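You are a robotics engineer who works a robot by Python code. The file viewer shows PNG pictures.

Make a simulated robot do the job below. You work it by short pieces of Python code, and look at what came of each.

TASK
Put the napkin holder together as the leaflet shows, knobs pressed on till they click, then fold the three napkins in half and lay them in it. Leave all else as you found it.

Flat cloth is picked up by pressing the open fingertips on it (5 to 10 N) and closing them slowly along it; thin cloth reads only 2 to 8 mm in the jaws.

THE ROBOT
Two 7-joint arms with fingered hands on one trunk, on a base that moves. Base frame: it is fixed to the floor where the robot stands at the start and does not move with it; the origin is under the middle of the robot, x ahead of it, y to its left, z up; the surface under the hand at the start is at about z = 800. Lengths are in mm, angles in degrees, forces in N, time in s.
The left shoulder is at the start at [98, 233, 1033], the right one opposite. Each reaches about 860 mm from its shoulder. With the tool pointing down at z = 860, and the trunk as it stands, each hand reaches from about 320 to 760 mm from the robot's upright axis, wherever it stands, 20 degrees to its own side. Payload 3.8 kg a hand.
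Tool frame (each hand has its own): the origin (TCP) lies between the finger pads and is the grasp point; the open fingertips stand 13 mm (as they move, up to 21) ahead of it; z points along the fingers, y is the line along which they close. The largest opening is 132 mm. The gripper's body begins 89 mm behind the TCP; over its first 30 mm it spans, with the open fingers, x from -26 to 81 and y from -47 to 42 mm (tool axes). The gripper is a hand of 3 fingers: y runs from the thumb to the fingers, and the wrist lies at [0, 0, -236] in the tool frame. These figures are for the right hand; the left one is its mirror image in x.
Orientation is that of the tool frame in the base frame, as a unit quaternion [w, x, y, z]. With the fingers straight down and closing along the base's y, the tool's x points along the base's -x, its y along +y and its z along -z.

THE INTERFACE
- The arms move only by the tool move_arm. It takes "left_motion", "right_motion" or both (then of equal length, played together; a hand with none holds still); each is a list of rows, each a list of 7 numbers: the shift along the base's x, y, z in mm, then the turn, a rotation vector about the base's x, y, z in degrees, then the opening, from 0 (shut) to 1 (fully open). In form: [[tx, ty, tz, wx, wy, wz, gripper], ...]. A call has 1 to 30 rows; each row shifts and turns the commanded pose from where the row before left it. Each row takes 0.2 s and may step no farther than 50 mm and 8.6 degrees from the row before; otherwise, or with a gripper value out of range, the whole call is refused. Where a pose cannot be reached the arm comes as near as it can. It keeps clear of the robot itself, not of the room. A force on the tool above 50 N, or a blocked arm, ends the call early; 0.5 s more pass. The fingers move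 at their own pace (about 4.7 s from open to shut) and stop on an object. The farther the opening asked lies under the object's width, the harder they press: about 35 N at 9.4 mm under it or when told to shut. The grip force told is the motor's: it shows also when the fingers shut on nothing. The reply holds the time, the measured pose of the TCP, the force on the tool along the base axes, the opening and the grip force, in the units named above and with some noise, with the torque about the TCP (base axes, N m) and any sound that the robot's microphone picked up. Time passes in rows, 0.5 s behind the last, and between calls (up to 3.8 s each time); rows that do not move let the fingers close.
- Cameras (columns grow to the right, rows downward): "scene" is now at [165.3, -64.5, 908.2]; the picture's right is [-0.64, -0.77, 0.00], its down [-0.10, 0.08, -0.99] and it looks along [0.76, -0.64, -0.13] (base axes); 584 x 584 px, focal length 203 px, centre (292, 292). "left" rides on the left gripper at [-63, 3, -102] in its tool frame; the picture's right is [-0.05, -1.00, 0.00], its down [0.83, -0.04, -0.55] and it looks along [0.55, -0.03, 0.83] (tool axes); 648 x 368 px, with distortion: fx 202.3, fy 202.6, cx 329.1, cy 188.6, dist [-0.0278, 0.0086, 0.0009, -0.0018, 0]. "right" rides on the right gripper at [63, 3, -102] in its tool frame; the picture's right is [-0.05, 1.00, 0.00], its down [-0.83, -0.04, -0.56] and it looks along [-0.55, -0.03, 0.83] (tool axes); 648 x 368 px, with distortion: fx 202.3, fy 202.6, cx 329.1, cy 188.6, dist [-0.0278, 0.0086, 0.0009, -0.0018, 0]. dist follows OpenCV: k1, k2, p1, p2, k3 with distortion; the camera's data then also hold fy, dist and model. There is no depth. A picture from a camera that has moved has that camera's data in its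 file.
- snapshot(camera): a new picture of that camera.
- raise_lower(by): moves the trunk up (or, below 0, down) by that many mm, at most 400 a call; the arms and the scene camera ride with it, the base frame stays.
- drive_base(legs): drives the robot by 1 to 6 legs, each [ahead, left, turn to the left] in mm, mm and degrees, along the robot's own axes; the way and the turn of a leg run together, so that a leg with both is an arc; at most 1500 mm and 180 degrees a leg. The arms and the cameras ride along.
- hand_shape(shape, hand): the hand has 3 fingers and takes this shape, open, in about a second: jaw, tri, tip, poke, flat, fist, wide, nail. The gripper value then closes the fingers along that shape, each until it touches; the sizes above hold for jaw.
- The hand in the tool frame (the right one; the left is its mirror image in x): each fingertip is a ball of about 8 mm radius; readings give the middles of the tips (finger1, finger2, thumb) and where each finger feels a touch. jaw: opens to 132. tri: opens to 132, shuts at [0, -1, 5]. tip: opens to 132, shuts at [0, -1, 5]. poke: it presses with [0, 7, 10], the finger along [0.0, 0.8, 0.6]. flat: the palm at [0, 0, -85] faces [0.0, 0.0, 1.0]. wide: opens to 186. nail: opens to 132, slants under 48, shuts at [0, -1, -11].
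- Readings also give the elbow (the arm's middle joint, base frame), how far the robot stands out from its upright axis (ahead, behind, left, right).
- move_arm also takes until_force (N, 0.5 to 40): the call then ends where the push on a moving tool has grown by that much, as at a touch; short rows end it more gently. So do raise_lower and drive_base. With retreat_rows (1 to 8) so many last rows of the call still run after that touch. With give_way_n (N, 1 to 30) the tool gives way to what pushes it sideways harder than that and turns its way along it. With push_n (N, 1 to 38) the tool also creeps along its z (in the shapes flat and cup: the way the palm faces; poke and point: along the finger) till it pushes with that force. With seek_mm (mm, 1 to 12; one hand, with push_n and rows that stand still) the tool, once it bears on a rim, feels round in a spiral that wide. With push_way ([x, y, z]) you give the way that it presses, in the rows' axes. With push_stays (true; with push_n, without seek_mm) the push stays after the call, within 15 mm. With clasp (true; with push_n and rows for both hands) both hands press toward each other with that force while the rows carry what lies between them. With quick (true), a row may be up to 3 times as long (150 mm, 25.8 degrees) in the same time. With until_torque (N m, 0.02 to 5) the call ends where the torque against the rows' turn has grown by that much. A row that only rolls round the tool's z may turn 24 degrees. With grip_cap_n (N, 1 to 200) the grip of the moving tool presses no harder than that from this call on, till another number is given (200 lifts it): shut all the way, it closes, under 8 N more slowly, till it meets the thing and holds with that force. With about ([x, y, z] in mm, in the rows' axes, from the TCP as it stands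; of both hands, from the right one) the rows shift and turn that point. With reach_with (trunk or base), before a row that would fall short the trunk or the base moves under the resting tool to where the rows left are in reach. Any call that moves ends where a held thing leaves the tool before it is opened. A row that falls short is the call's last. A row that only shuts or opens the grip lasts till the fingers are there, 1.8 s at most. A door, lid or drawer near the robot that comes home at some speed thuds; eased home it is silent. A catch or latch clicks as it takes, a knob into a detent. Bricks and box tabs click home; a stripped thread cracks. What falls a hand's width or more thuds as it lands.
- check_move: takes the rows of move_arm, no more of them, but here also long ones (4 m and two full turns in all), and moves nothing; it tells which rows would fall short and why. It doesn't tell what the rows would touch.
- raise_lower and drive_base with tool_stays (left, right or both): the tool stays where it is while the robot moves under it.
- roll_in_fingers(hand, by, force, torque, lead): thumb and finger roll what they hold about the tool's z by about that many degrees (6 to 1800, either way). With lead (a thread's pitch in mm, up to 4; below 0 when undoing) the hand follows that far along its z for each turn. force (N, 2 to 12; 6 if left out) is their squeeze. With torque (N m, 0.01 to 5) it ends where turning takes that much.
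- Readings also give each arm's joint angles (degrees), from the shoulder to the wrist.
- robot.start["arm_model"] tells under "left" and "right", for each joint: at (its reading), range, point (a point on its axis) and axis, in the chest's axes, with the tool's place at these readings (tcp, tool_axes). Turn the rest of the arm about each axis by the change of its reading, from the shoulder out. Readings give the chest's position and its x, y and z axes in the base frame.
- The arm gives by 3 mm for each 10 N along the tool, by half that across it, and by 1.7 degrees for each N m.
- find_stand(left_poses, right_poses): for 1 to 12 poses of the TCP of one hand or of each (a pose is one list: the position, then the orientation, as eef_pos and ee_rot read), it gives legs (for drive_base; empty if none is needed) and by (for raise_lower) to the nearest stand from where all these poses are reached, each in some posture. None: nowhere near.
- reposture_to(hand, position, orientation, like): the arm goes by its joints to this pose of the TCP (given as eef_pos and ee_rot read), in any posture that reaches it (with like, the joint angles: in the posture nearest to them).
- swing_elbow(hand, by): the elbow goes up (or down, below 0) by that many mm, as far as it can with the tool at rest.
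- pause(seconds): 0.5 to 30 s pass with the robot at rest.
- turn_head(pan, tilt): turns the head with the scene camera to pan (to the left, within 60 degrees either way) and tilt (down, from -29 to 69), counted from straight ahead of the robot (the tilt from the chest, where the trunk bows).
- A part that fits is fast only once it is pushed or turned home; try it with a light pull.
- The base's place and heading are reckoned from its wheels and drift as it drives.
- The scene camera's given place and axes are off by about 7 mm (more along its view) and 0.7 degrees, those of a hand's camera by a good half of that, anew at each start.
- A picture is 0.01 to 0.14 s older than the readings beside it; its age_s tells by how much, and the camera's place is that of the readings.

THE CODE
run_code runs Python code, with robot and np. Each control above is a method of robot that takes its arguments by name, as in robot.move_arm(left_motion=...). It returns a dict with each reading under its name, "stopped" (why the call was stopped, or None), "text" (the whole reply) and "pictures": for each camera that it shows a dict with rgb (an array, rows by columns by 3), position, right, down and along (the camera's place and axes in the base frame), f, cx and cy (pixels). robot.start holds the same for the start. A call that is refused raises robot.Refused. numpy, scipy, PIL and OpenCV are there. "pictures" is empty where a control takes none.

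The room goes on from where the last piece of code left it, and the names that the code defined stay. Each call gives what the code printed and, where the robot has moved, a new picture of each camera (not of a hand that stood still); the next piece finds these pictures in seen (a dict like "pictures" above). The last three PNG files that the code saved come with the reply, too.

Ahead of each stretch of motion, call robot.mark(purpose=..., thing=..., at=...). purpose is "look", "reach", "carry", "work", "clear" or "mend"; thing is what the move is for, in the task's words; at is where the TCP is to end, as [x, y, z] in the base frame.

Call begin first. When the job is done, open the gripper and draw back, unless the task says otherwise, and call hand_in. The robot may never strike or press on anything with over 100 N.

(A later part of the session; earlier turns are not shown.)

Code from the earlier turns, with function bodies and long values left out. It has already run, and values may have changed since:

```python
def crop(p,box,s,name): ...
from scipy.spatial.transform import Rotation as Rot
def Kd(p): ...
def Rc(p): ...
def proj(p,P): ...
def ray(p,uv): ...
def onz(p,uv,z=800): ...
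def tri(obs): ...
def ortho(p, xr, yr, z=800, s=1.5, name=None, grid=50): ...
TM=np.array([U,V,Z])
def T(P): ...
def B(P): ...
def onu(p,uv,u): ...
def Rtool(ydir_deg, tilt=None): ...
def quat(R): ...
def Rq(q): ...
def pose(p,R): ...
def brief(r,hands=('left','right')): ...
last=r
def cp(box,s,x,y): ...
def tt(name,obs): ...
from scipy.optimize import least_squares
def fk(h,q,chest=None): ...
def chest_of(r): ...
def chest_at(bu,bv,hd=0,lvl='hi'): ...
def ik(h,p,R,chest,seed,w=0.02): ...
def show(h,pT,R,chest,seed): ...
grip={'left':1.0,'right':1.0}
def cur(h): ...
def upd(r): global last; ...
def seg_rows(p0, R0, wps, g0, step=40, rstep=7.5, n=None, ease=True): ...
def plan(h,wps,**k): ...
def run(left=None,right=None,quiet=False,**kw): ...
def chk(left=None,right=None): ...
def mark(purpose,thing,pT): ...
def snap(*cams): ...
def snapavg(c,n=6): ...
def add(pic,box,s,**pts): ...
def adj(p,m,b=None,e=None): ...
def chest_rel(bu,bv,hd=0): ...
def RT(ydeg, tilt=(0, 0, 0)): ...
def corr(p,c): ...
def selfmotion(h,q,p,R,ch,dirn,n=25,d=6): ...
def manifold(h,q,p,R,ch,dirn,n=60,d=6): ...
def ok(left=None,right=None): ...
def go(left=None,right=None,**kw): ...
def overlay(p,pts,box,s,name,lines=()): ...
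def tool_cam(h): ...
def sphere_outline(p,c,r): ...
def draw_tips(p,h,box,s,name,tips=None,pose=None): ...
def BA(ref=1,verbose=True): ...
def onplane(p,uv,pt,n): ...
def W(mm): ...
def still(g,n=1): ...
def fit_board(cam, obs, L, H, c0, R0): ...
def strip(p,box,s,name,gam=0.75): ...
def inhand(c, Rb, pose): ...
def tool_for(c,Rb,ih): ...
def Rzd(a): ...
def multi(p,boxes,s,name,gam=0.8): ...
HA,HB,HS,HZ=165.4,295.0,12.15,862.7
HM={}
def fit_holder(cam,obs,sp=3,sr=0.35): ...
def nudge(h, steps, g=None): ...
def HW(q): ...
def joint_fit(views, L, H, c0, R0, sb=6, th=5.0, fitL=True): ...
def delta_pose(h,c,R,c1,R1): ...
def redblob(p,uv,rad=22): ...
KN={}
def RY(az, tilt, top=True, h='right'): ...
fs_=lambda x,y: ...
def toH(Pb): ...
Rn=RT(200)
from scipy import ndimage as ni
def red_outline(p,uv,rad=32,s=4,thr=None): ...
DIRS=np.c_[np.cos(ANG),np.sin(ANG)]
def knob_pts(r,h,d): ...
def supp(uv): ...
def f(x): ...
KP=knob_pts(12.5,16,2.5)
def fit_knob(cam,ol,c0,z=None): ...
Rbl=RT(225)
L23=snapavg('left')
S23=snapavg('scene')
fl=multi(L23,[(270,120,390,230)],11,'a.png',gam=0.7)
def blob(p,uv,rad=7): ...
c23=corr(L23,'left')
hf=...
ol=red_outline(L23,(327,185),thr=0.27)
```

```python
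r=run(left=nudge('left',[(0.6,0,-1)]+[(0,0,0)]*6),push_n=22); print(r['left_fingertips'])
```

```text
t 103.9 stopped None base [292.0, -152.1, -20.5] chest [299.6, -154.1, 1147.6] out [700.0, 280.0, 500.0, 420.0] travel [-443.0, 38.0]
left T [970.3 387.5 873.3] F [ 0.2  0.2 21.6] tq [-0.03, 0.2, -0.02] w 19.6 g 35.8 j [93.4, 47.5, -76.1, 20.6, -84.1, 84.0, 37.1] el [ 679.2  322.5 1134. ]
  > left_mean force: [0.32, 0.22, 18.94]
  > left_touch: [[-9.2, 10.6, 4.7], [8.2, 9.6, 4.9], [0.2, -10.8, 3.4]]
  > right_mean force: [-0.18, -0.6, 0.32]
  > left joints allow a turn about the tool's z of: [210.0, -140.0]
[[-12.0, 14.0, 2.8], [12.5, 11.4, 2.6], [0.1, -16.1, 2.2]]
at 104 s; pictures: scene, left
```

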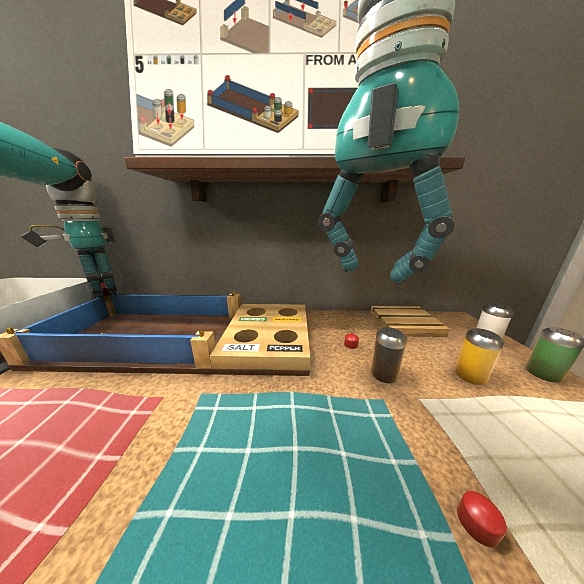

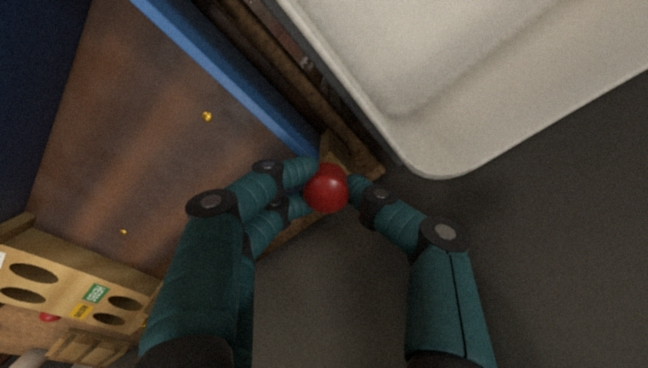

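```python
r=run(left=still(0,7),push_n=36); print(r['text'])
L24=snapavg('left');S24=snapavg('scene')
fl=multi(L24,[(270,120,390,230)],9,'a.png',gam=0.7);crop(S24,(60,255,160,335),10,'b.png')
```

```text
t 109.5 stopped None base [292.1, -152.1, -20.5] chest [298.1, -153.7, 1147.9] out [700.0, 280.0, 500.0, 420.0] travel [-443.0, 38.0]
left T [970.3 387.6 872.9] F [-3.3 -0.2 34. ] tq [0.01, 0.2, -0.05] w 20.3 g 35.1 j [93.5, 46.8, -76.1, 19.1, -84.1, 83.8, 36.2] el [ 680.4  318.7 1133. ]
  > left_mean force: [-3.02, 1.15, 33.47]
  > left_touch: [[-9.1, 11.4, 4.7], [8.4, 9.7, 6.3], [-0.1, -11.7, 4.0]]
  > right_mean force: [-0.26, -0.6, 0.37]
  > left joints allow a turn about the tool's z of: [210.0, -140.0]
time_s: 109.5
left_eef_pos: [1044.6, 24.3, 872.9]
left_ee_rot: [-0.001, 0.838, -0.545, 0.007]
left_contact_force: [-3.2, 1.0, 34.0]
left_mean force: [-3.02, 1.15, 33.47]
left_torque: [0.01, 0.2, -0.05]
left_grip_width: 20.3
left_grasp_force: 35.1
left_shape: jaw
left_fingertips: [[-12.0, 14.0, 2.8], [11.1, 13.3, 2.8], [0.0, -16.9, 2.4]]
left_touch: [[-9.1, 11.4, 4.7], [8.4, 9.7, 6.3], [-0.1, -11.7, 4.0]]
left_joint angles: [93.5, 46.8, -76.1, 19.1, -84.1, 83.8, 36.2]
left_elbow: [748.9, 61.0, 1133.0]
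right_eef_pos: [663.6, -388.0, 985.1]
right_ee_rot: [0.039, 0.9, -0.427, 0.08]
right_contact_force: [-0.3, -0.4, 0.3]
right_mean force: [-0.26, -0.6, 0.37]
right_torque: [0.08, -0.05, 0.02]
right_grip_width: 37.0
right_grasp_force: 0.0
right_shape: jaw
right_fingertips: [[12.2, 25.4, 4.6], [-12.3, 26.1, 5.4], [-0.2, -26.7, 3.9]]
right_joint angles: [103.8, 51.5, -68.4, 114.5, -90.8, 97.4, 25.6]
right_elbow: [492.1, -613.9, 1197.9]
left joints allow a turn about the tool's z of: [210.0, -140.0]
trunk travel left (down, up): [-443.0, 38.0]
robot x, y, heading: [292.1, -152.1, -20.5]
stands out: [700.0, 280.0, 500.0, 420.0]
chest position: [298.1, -153.7, 1147.9]
chest axes: [[0.8985, -0.3354, -0.2832], [0.3501, 0.9367, 0.0015], [0.2648, -0.1005, 0.9591]]
head pan, tilt: [0.1, 20.0]
at 111 s; pictures: scene, a.png, b.png
```

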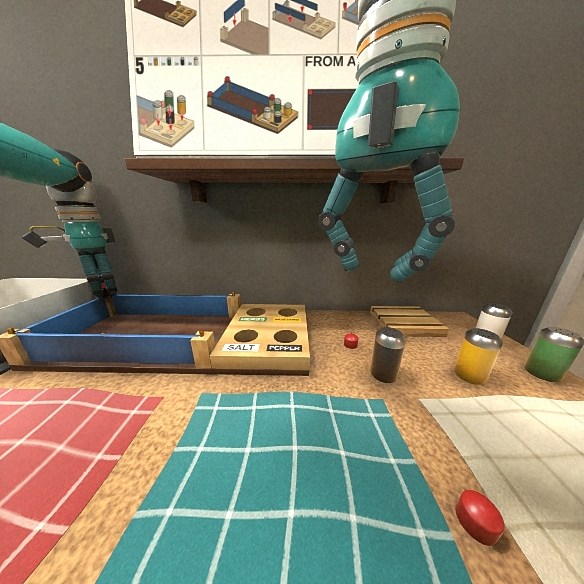

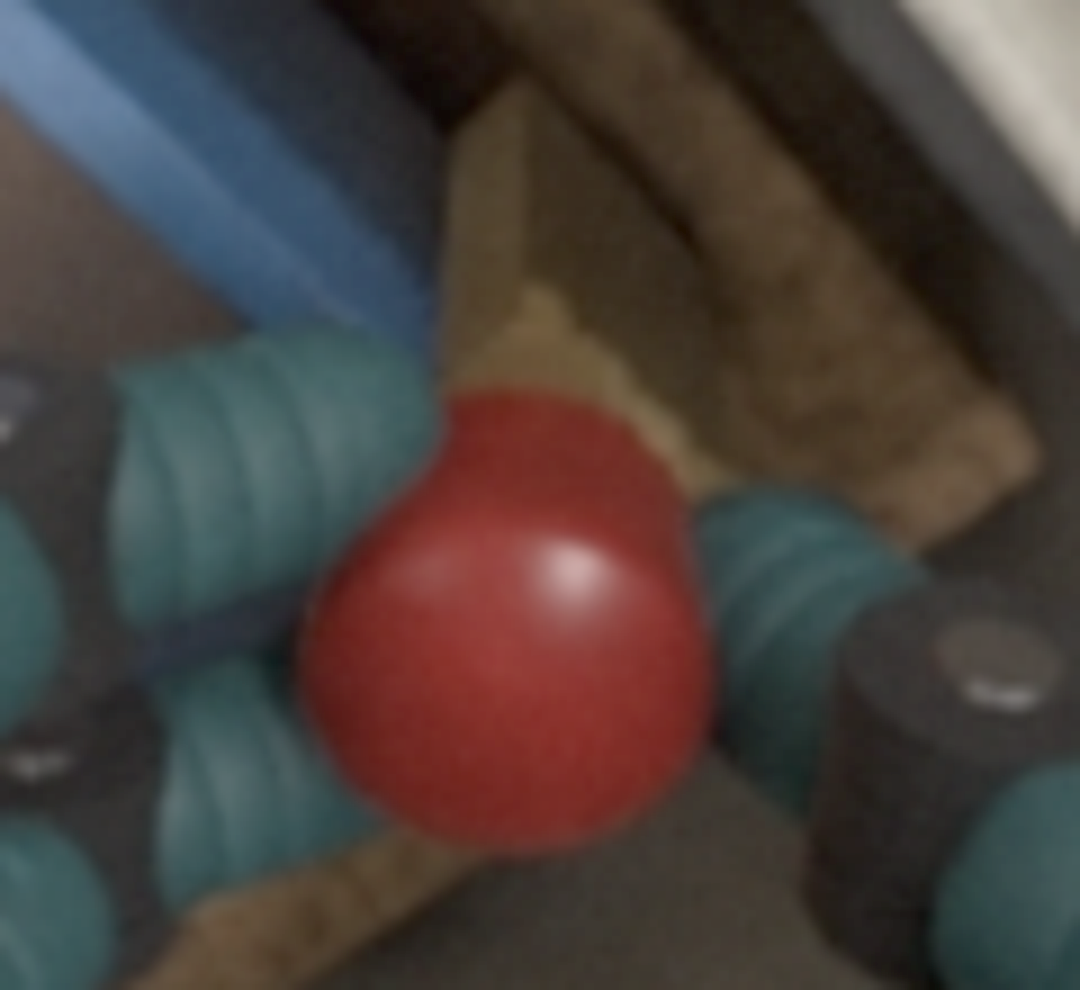

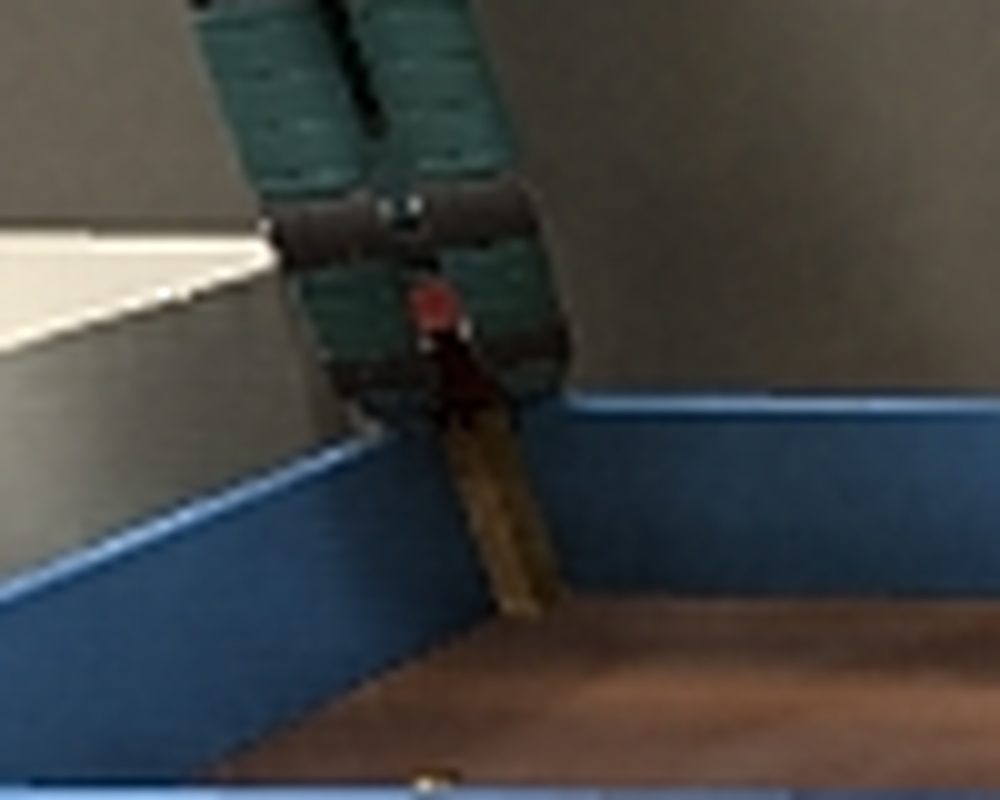

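```python
c24=corr(L24,'left')
hf,hR=fit_holder(c24,dict(BL_fl=fl(540,278),BL_base_fl=fl(522,72),screwL=blob(L24,(207,116)),screwR=blob(L24,(123,232),5)))
pc=hf(HM['BL']);print('post',pc.round(1))
ol=red_outline(L24,(327,188),thr=0.27)
def fit_knob_z(cam,ol,pc):
    w=np.ones(24); w[(DIRS[:,0]<-0.1)&(DIRS[:,1]<-0.1)]=0
    s=least_squares(lambda x:w*(supp(proj(cam,B(KP+pc+[0,0,x[0]])))-supp(ol)),[1.],loss='soft_l1',f_scale=.5); print('gap',s.x.round(1),s.fun.round(1))
fit_knob_z(c24,ol,pc)
p,R=cur('left');print([T(p+R@np.array(t)) for t in last['left_fingertips']])
```

```text
holder fit [ 2.1   0.98 -4.62 -0.72 -0.11  0.3 ] {'BL_fl': [-0.8, 1.3], 'BL_base_fl': [0.3, -1.3], 'screwL': [0.9, -0.9], 'screwR': [-0.1, 0.7]}
post [969.1 387.3 858.8]
gap [7.2] [ 0.9  0.2  0.4  0.6  0.6  0.  -0.4 -0.5 -0.6 -0.5 -0.8 -2.  -2.8 -0.
  0.   0.  -0.  -0.  -2.1 -1.5 -0.9 -0.   0.5  0.9]
[array([952. , 386.4, 869.8]), array([968.6, 370.3, 870.1]), array([982.5, 399.4, 870.7])]
at 111 s; pictures: none, as the robot has not moved
```

```python
p,R=cur('left'); yd=T(R[:,1]*100)/100
mark('work','knob',np.array([969.5,387.5,889])+8.5*yd)
r=run(left=nudge('left',[(0,0,4)])+nudge('left',[(0,0,3),(0,0,0)],g=W(29)),quiet=True)
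r=go(left=plan('left',[([970,387.6,899],Rbl,W(29))],n=2))
L25=snapavg('left');S25=snapavg('scene')
fl=multi(L25,[(270,120,390,230)],9,'a.png',gam=0.7);crop(S25,(60,255,160,335),10,'b.png')
```

```text
t 113.5 stopped None base [292.0, -152.1, -20.5] chest [301.8, -153.1, 1147.7] out [700.0, 280.0, 500.0, 420.0] travel [-443.0, 38.0]
left T [969.9 388.2 887.9] F [0.3 0.2 0.1] tq [-0.02, 0.08, -0.01] w 29.6 g 0.1 j [95.1, 47.7, -76.6, 20.4, -84.4, 86.2, 37.1] el [ 680.8  320.8 1143. ]
  > left joints allow a turn about the tool's z of: [210.0, -140.0]
at 113 s; pictures: scene, right, left, a.png, b.png
```

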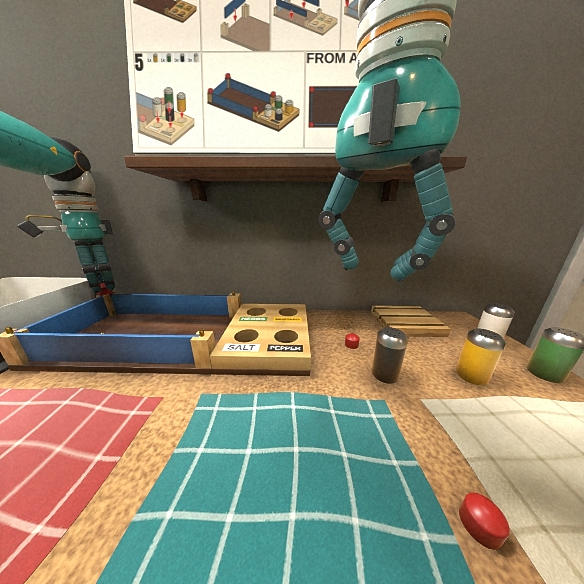

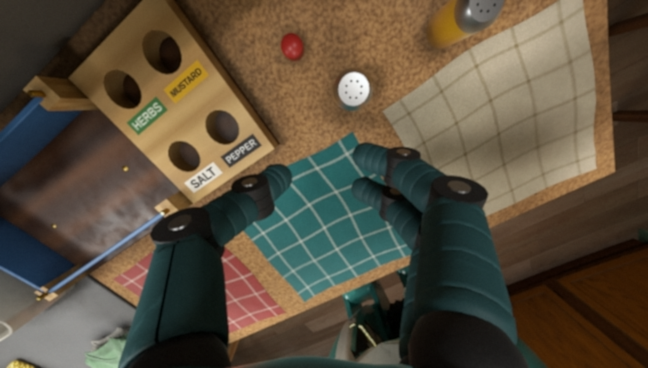

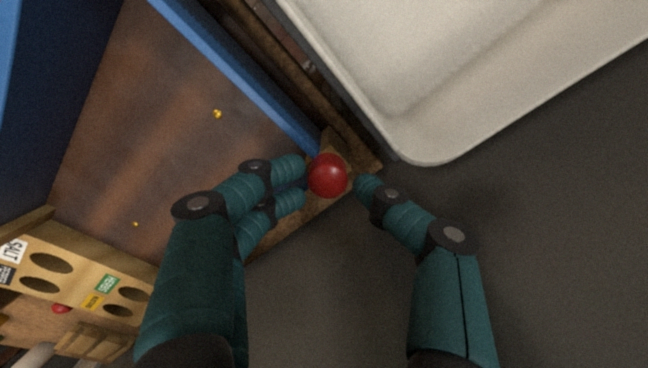

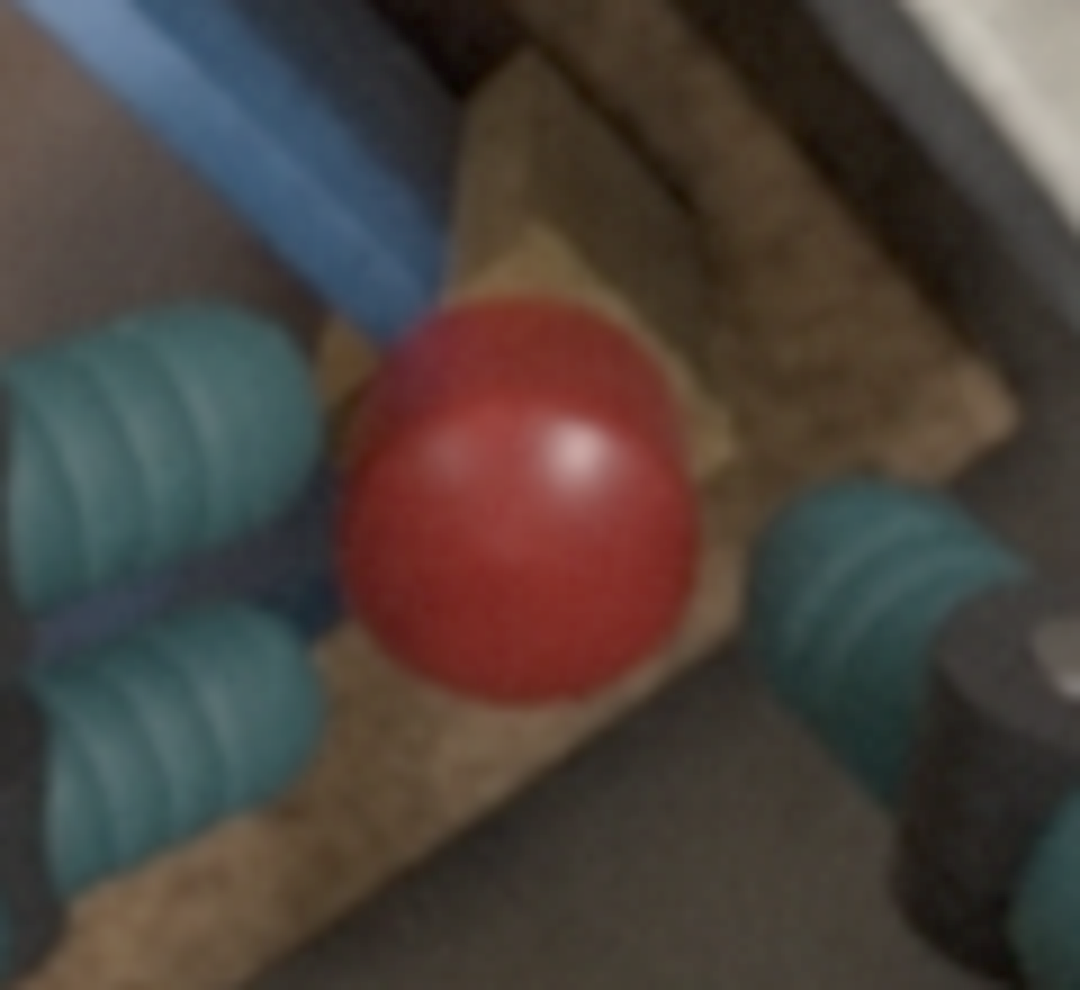

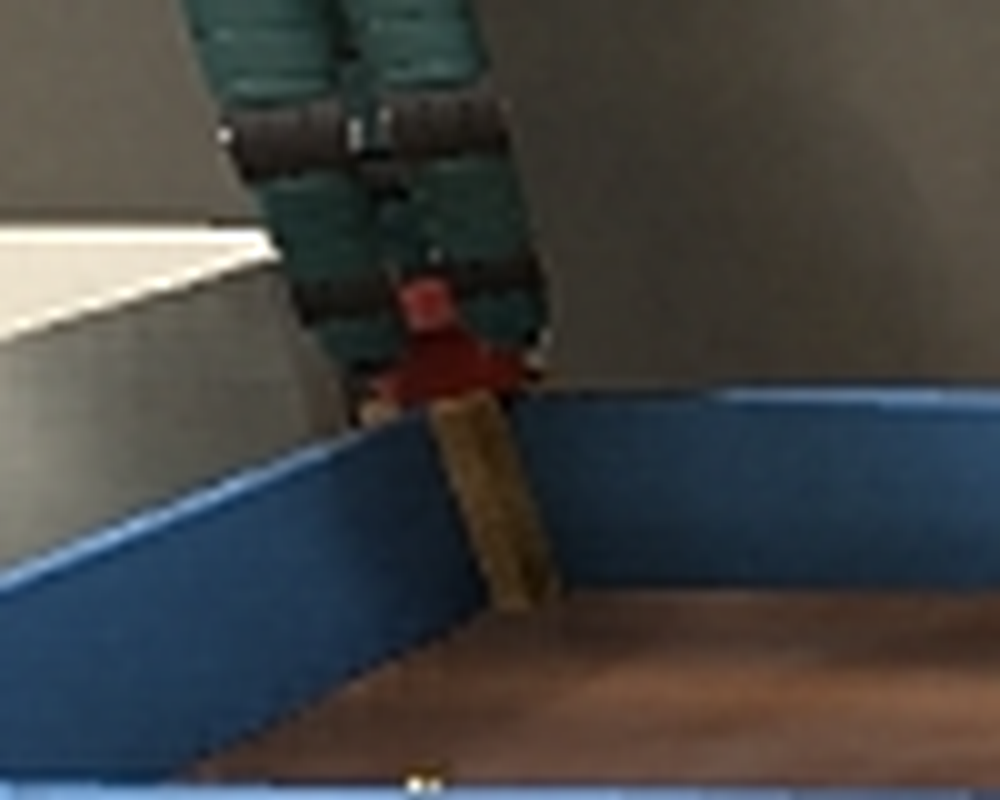

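```python
c25=corr(L25,'left')
hf,hR=fit_holder(c25,dict(BL_fl=fl(537,222),BL_bl=fl(742,442),BL_base_fl=fl(530,48),screwL=blob(L25,(217,114)),screwR=blob(L25,(135,224),5)))
pc=hf(HM['BL']);print('post',pc.round(1))
ol=red_outline(L25,(327,176),thr=0.27); fit_knob_z(c25,ol,pc); fit_knob(c25,ol,pc)
p,R=cur('left'); pT=p@TM.T
tg=np.array([969.3,387.3,897])+8.7*yd
r=run(left=nudge('left',[(0,0,10)],g=W(29))+nudge('left',[((tg-pT)[0]/3,(tg-pT)[1]/3,0.3)]*3,g=0)+still(0,3),grip_cap_n=200); print(r['left_fingertips'])
```

```text
holder fit [ 2.11  0.47 -3.06 -0.44 -0.15  0.21] {'BL_fl': [-0.5, 0.8], 'BL_bl': [-0.3, 0.1], 'BL_base_fl': [0.4, -1.1], 'screwL': [0.6, -0.5], 'screwR': [-0.1, 0.4]}
post [969.2 387.1 860.1]
gap [3.7] [-0.7 -0.3 -0.2 -0.2  0.1 -0.2  0.3 -0.  -0.3 -0.4 -0.7 -1.  -1.2 -0.
 -0.  -0.  -0.  -0.  -1.6 -1.5 -1.2 -0.7 -0.5 -0.4]
knob [967.  388.9 867.7] 0.95
t 115.3 stopped None base [292.0, -152.1, -20.5] chest [301.6, -153.3, 1147.7] out [690.0, 280.0, 490.0, 420.0] travel [-443.0, 38.0]
left T [963.  381.4 898.5] F [2.2 1.5 2.4] tq [0.03, 0.01, -0.01] w 4.2 g 5.4 j [94.7, 53.4, -76.4, 32.7, -84.3, 86.4, 43.8] el [ 667.2  349.  1152. ]
  > left_mean force: [1.83, 0.37, 2.47]
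  > left_touch: [-, -, [0.3, -16.3, 14.2]]
  > right_mean force: [-0.06, -0.62, 0.34]
  > left joints allow a turn about the tool's z of: [210.0, -130.0]
[[-11.9, 4.8, 5.4], [11.3, 5.3, 4.9], [0.1, -13.6, 4.6]]
at 115 s; pictures: scene, left
```

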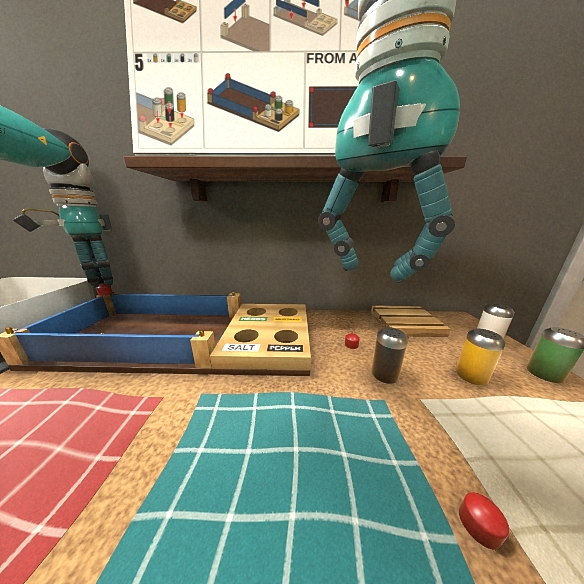

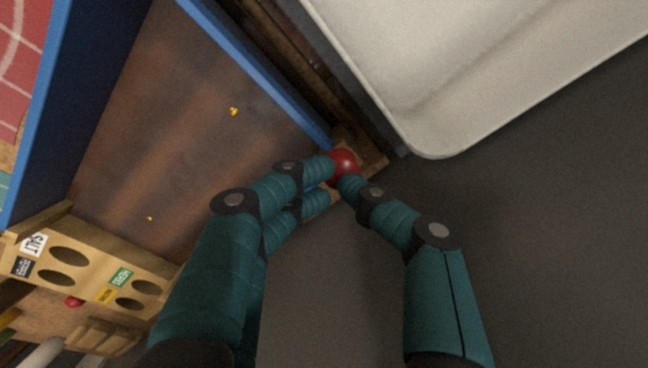

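```python
r=run(left=nudge('left',[(2.5*yd[0],2.5*yd[1],2.5),(0,0,0)],g=0),quiet=True); print(r['left_fingertips'],r.get('left_touch'))
r=run(left=still(0,12),push_n=36); print(r['left_fingertips'])
```

```text
[[-12.0, -0.2, 3.9], [11.8, -0.1, 2.7], [0.4, -1.4, 0.9]] None
t 119.8 stopped None base [292.0, -152.1, -20.5] chest [296.9, -154.0, 1147.7] out [680.0, 280.0, 480.0, 420.0] travel [-443.0, 38.0]
left T [959.1 377.2 889.3] F [-13.   -4.9  33.7] tq [0.14, -0.06, 0.04] w 4.0 g 3.0 j [93.3, 53.7, -76.2, 34.4, -84.3, 84.9, 44.9] el [ 665.9  352.8 1145.8]
  > left_mean force: [-9.83, 0.16, 26.51]
  > left_touch: [[-6.9, -5.1, 3.8], [6.7, -5.2, 3.9], -]
  > right_mean force: [-0.05, -0.73, 0.49]
  > left joints allow a turn about the tool's z of: [210.0, -130.0]
  > heard: snap
[[-11.1, -3.9, -0.8], [11.3, -3.6, -0.3], [-0.1, -1.8, -2.3]]
at 120 s; pictures: scene, right, left
```

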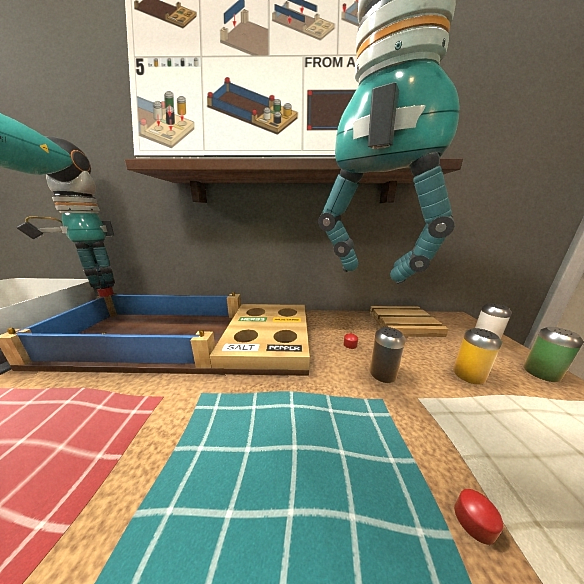

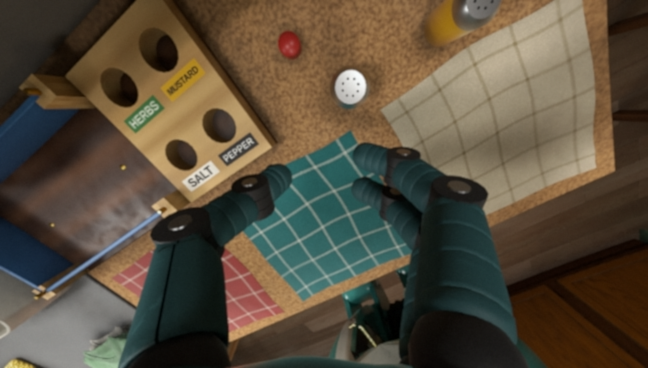

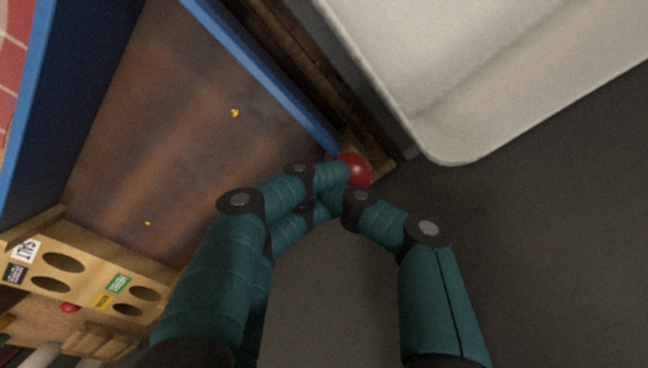

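```python
r=run(left=nudge('left',[(0,0,8),(0,0,8),(0,0,7)],g=0),quiet=True)
r=go(left=plan('left',[([970.3,388.4,897],Rbl,W(31))],n=4)+still(W(31),2))
L26=snapavg('left');S26=snapavg('scene')
fl=multi(L26,[(270,120,390,230)],9,'a.png',gam=0.7);crop(S26,(60,255,160,335),10,'b.png')
```

```text
t 124.1 stopped None base [292.0, -152.1, -20.5] chest [301.5, -153.1, 1147.7] out [700.0, 280.0, 500.0, 420.0] travel [-443.0, 38.0]
left T [970.6 387.8 898.1] F [ 0.   0.  -0.2] tq [-0.02, 0.01, -0.01] w 31.5 g 0.0 j [95.6, 49.4, -76.3, 23.2, -84.5, 86.6, 38.4] el [ 677.   328.3 1148.9]
  > left_mean force: [0.1, 0.19, -0.19]
  > right_mean force: [-0.13, -0.54, 0.5]
  > left joints allow a turn about the tool's z of: [210.0, -130.0]
at 124 s; pictures: scene, right, left, a.png, b.png
```

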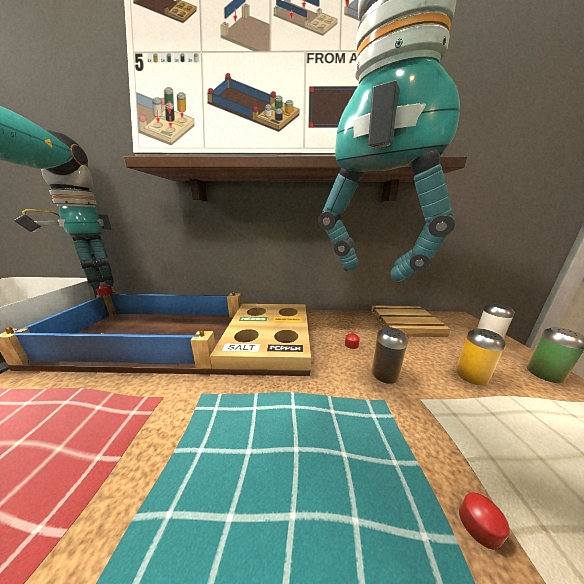

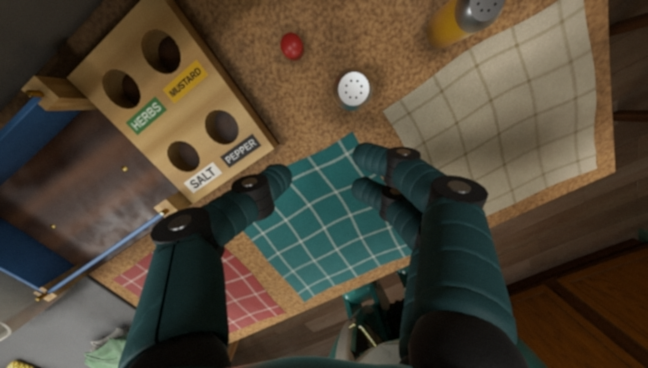

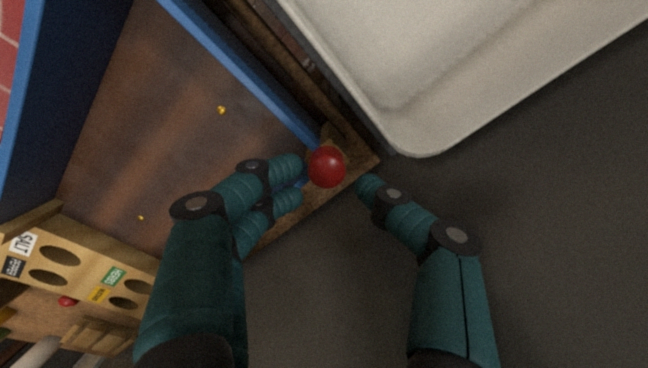

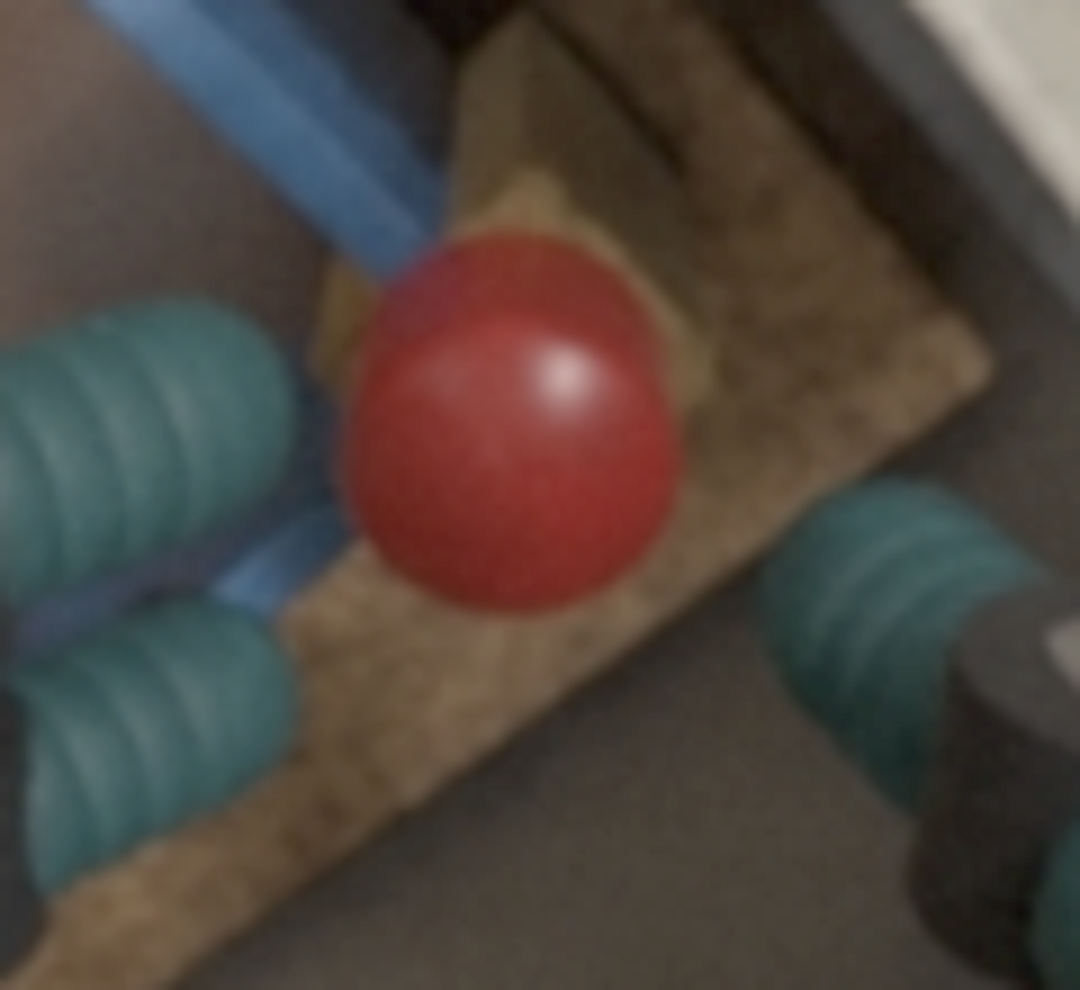

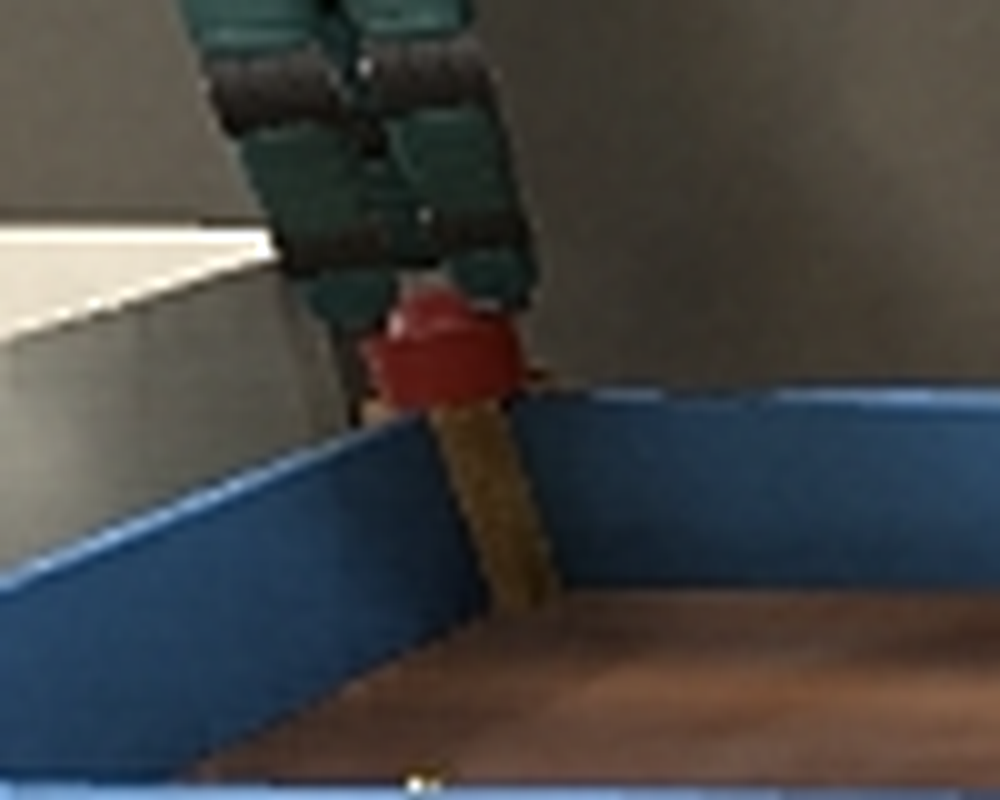

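```python
r=go(left=plan('left',[([970.4,388.6,876.5],Rbl,W(27))],n=2),quiet=True)
r=run(left=still(0,3),grip_cap_n=15)
r=run(left=nudge('left',[(0,0,0.7)]*5),until_force=2.5)
```

```text
t 127.1 stopped None base [292.0, -152.1, -20.5] chest [301.8, -152.9, 1147.7] out [700.0, 280.0, 500.0, 420.0] travel [-443.0, 38.0]
left T [969.5 389.1 875.4] F [0.4 2.  0.1] tq [-0.01, 0.04, -0.02] w 17.7 g 12.0 j [93.6, 48.4, -76.2, 22.4, -84.3, 84.6, 37.9] el [ 677.9  326.2 1137. ]
  > left_mean force: [0.47, 0.7, 0.56]
  > left_touch: [[-7.6, 11.2, 2.7], [8.8, 13.3, 4.3], [-0.2, -11.4, 2.1]]
  > right_mean force: [-0.17, -0.6, 0.52]
  > left joints allow a turn about the tool's z of: [210.0, -140.0]
t 128.1 stopped stopped in row 3 (left hand): the force on the tool changed by as much as was asked; the commanded pose now lies on the row's line, as far along as the tool got base [292.0, -152.1, -20.5] chest [301.5, -153.0, 1147.8] out [700.0, 280.0, 500.0, 420.0] travel [-443.0, 39.0]
left T [969.5 389.2 875.4] F [-0.4  1.1  0.2] tq [-0.02, 0.06, -0.01] w 16.9 g 14.9 j [93.8, 47.4, -76.2, 20.1, -84.2, 84.9, 36.7] el [ 679.7  321.4 1136. ]
  > left_touch: [[-7.8, 10.7, 3.8], [11.1, 13.2, 6.7], [0.3, -11.0, 2.9]]
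  > left joints allow a turn about the tool's z of: [210.0, -140.0]
  > stopped in row 3 (left hand): the force on the tool changed by as much as was asked; the commanded pose now lies on the row's line, as far along as the tool got
at 128 s; pictures: scene, left
```

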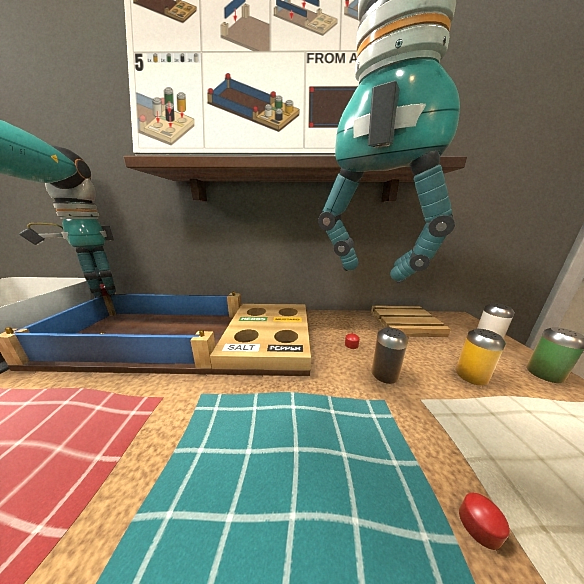

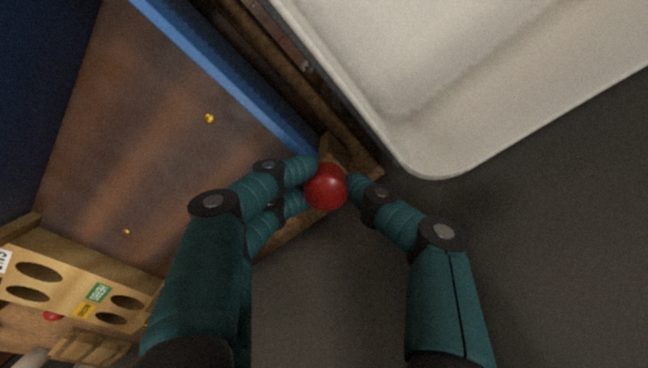

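```python
mark('clear','knob',[740,330,960])
r=run(left=still(W(29),2),quiet=True)
r=go(left=plan('left',[([968,388,905],Rbl,W(33)),([880,375,945],Rbl,W(36)),([740,330,960],RT(190),W(36))],step=42),quiet=True)
mark('reach','knob',[865,-152,815])
r=upd(robot.hand_shape(shape='tip',hand='right')); grip['right']=1.0; print(r['right_fingertips'],r['right_grip_width'])
R4k=RY(0,18)
rows=plan('right',[([790,-145,940],R4k,W(36)),([845,-152,885],R4k,W(36)),([856,-152,858],R4k,W(36))],n=19)
chk(right=rows)
```

```text
[[12.7, 71.9, 5.8], [-12.3, 72.3, 5.6], [-0.4, -73.7, 5.3]] 131.5
every row is in reach
right fingertips at the last pose, as now bent (base frame): [[736.0, -513.0, 857.0], [715.0, -505.0, 849.0], [776.0, -372.0, 854.0]]
at 133 s; pictures: scene, right, left
```

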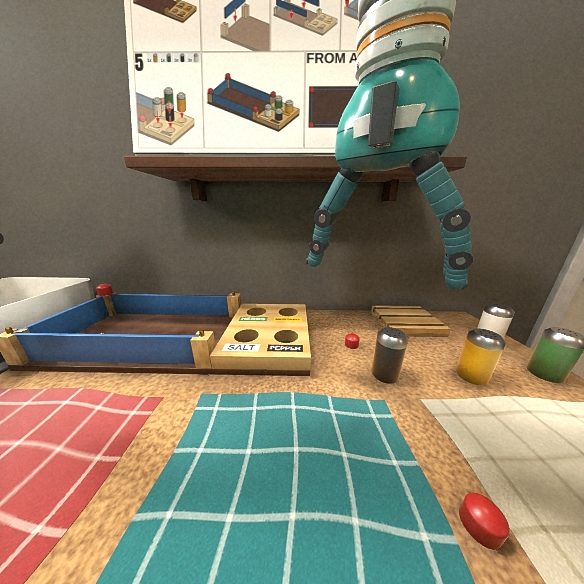

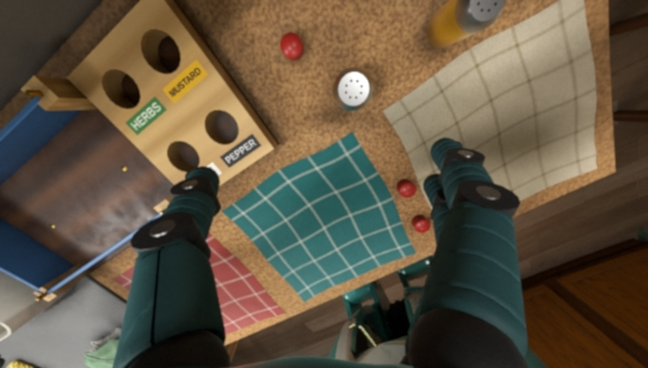

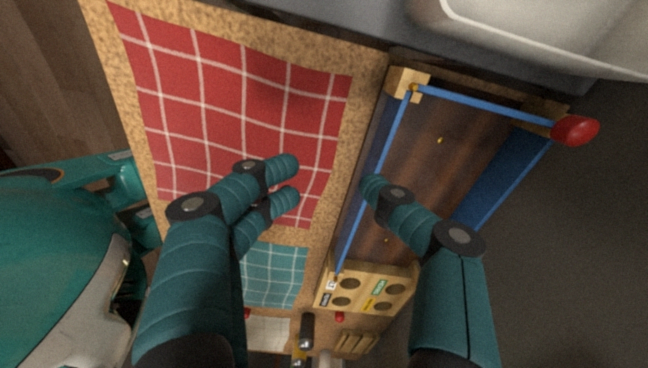

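```python
r=run(right=rows); print(r['right_fingertips'])
R27=snapavg('right'); draw_tips(corr(R27,'right'),'right',(230,90,430,260),6,'a.png')
```

```text
t 137.2 stopped None base [292.0, -152.1, -20.5] chest [301.5, -153.2, 1147.7] out [580.0, 280.0, 610.0, 450.0] travel [-443.0, 39.0]
right T [ 856.1 -151.9  859.1] F [ 0.1 -1.1  0.7] tq [0.2, 0.0, 0.06] w 34.6 g 0.0 j [90.3, 51.6, -75.9, 104.4, -113.9, 77.2, -14.5] el [ 666.2 -424.2 1127.1]
  > right joints allow a turn about the tool's z of: [220.0, -160.0]
[[12.0, 26.4, 4.8], [-12.0, 26.7, 4.8], [-1.0, -27.1, 4.5]]
at 137 s; pictures: scene, right, a.png
```

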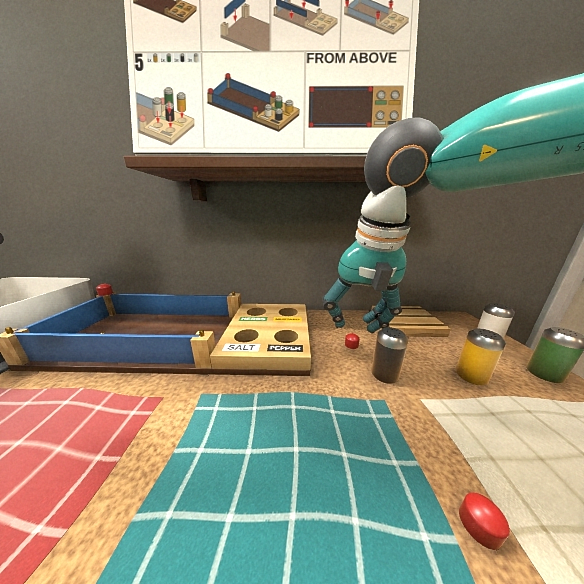

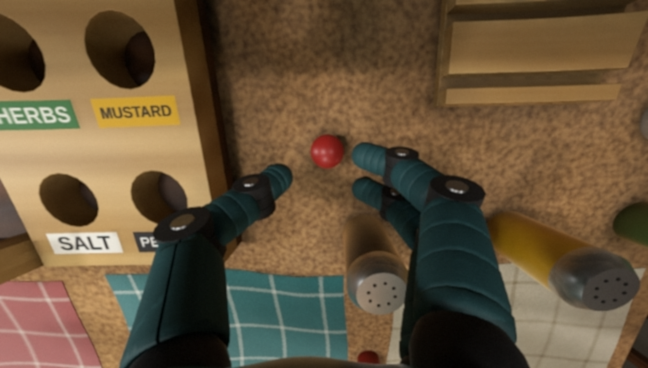

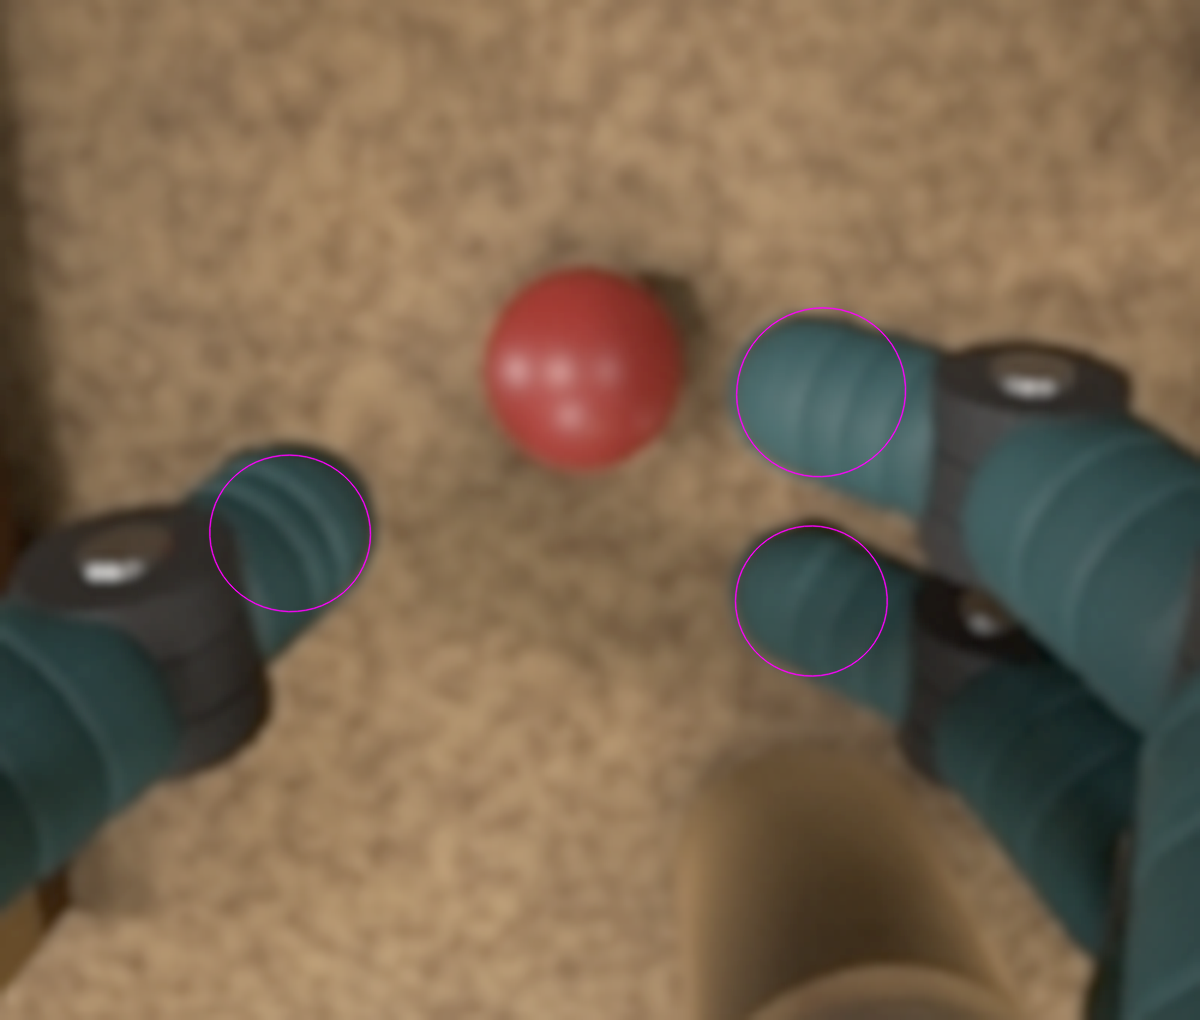

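```python
k=fit_knob(corr(R27,'right'),red_outline(R27,(327,152)),[866,-152,800.5],z=800.5); KN['k4']=k
def R2tip(az,lean):
    R0=Rtool(270)@Rot.from_euler('z',-17,degrees=True).as_matrix()
    return Rzd(az)@Rot.from_rotvec(np.radians(B([0,-lean,0]))).as_matrix()@R0
PIN=np.array([-6.3,-0.2,4.7])
def tcp_for(pt,R,loc=PIN): return np.array(pt,float)-TM@(R@loc)
Rp=R2tip(0,18); tg=tcp_for([k[0],k[1],811.5],Rp); print(tg,[ (tg+TM@(Rp@np.array(t))).round(1) for t in ([12,24,4.8],[-12,24,4.8],[-.6,-24.5,4.5])])
r=go(right=plan('right',[(tg+[-3,0,20],Rp,W(32)),(tg,Rp,W(32))],step=14,rstep=6))
R28=snapavg('right'); draw_tips(corr(R28,'right'),'right',(250,120,410,250),7,'a.png'); print(r['right_fingertips'])
k_=fit_knob(corr(R28,'right'),red_outline(R28,(325,190)),k,z=800.5)
p,R=cur('right'); print([T(p+R@np.array(t)) for t in r['right_fingertips']])
```

```text
knob [ 868.6 -154.6  800.5] 1.48
[ 872.89393296 -152.93514055  817.84977605] [array([ 892. , -172.4,  819. ]), array([ 870.1, -179.4,  811.9]), array([ 866.9, -129.7,  811.2])]
t 138.6 stopped None base [292.0, -152.1, -20.5] chest [301.4, -153.0, 1147.8] out [590.0, 280.0, 610.0, 440.0] travel [-443.0, 39.0]
right T [ 872.7 -152.2  818.6] F [-1.5 -0.9  3. ] tq [0.25, 0.01, 0.08] w 32.7 g 0.0 j [89.0, 48.6, -80.0, 98.0, -116.1, 72.0, -33.1] el [ 670.  -412.1 1111.9]
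  > right_touch: [-, -, [-5.3, -28.4, 14.6]]
  > right joints allow a turn about the tool's z of: [240.0, -150.0]
[[12.5, 24.1, 4.6], [-11.5, 24.6, 4.8], [0.1, -24.6, 4.6]]
knob [ 867.3 -155.   800.5] 3.46
[array([ 892.2, -171.5,  820.2]), array([ 870.6, -179.1,  813. ]), array([ 867.3, -128.7,  811.9])]
at 139 s; pictures: scene, right, a.png
```

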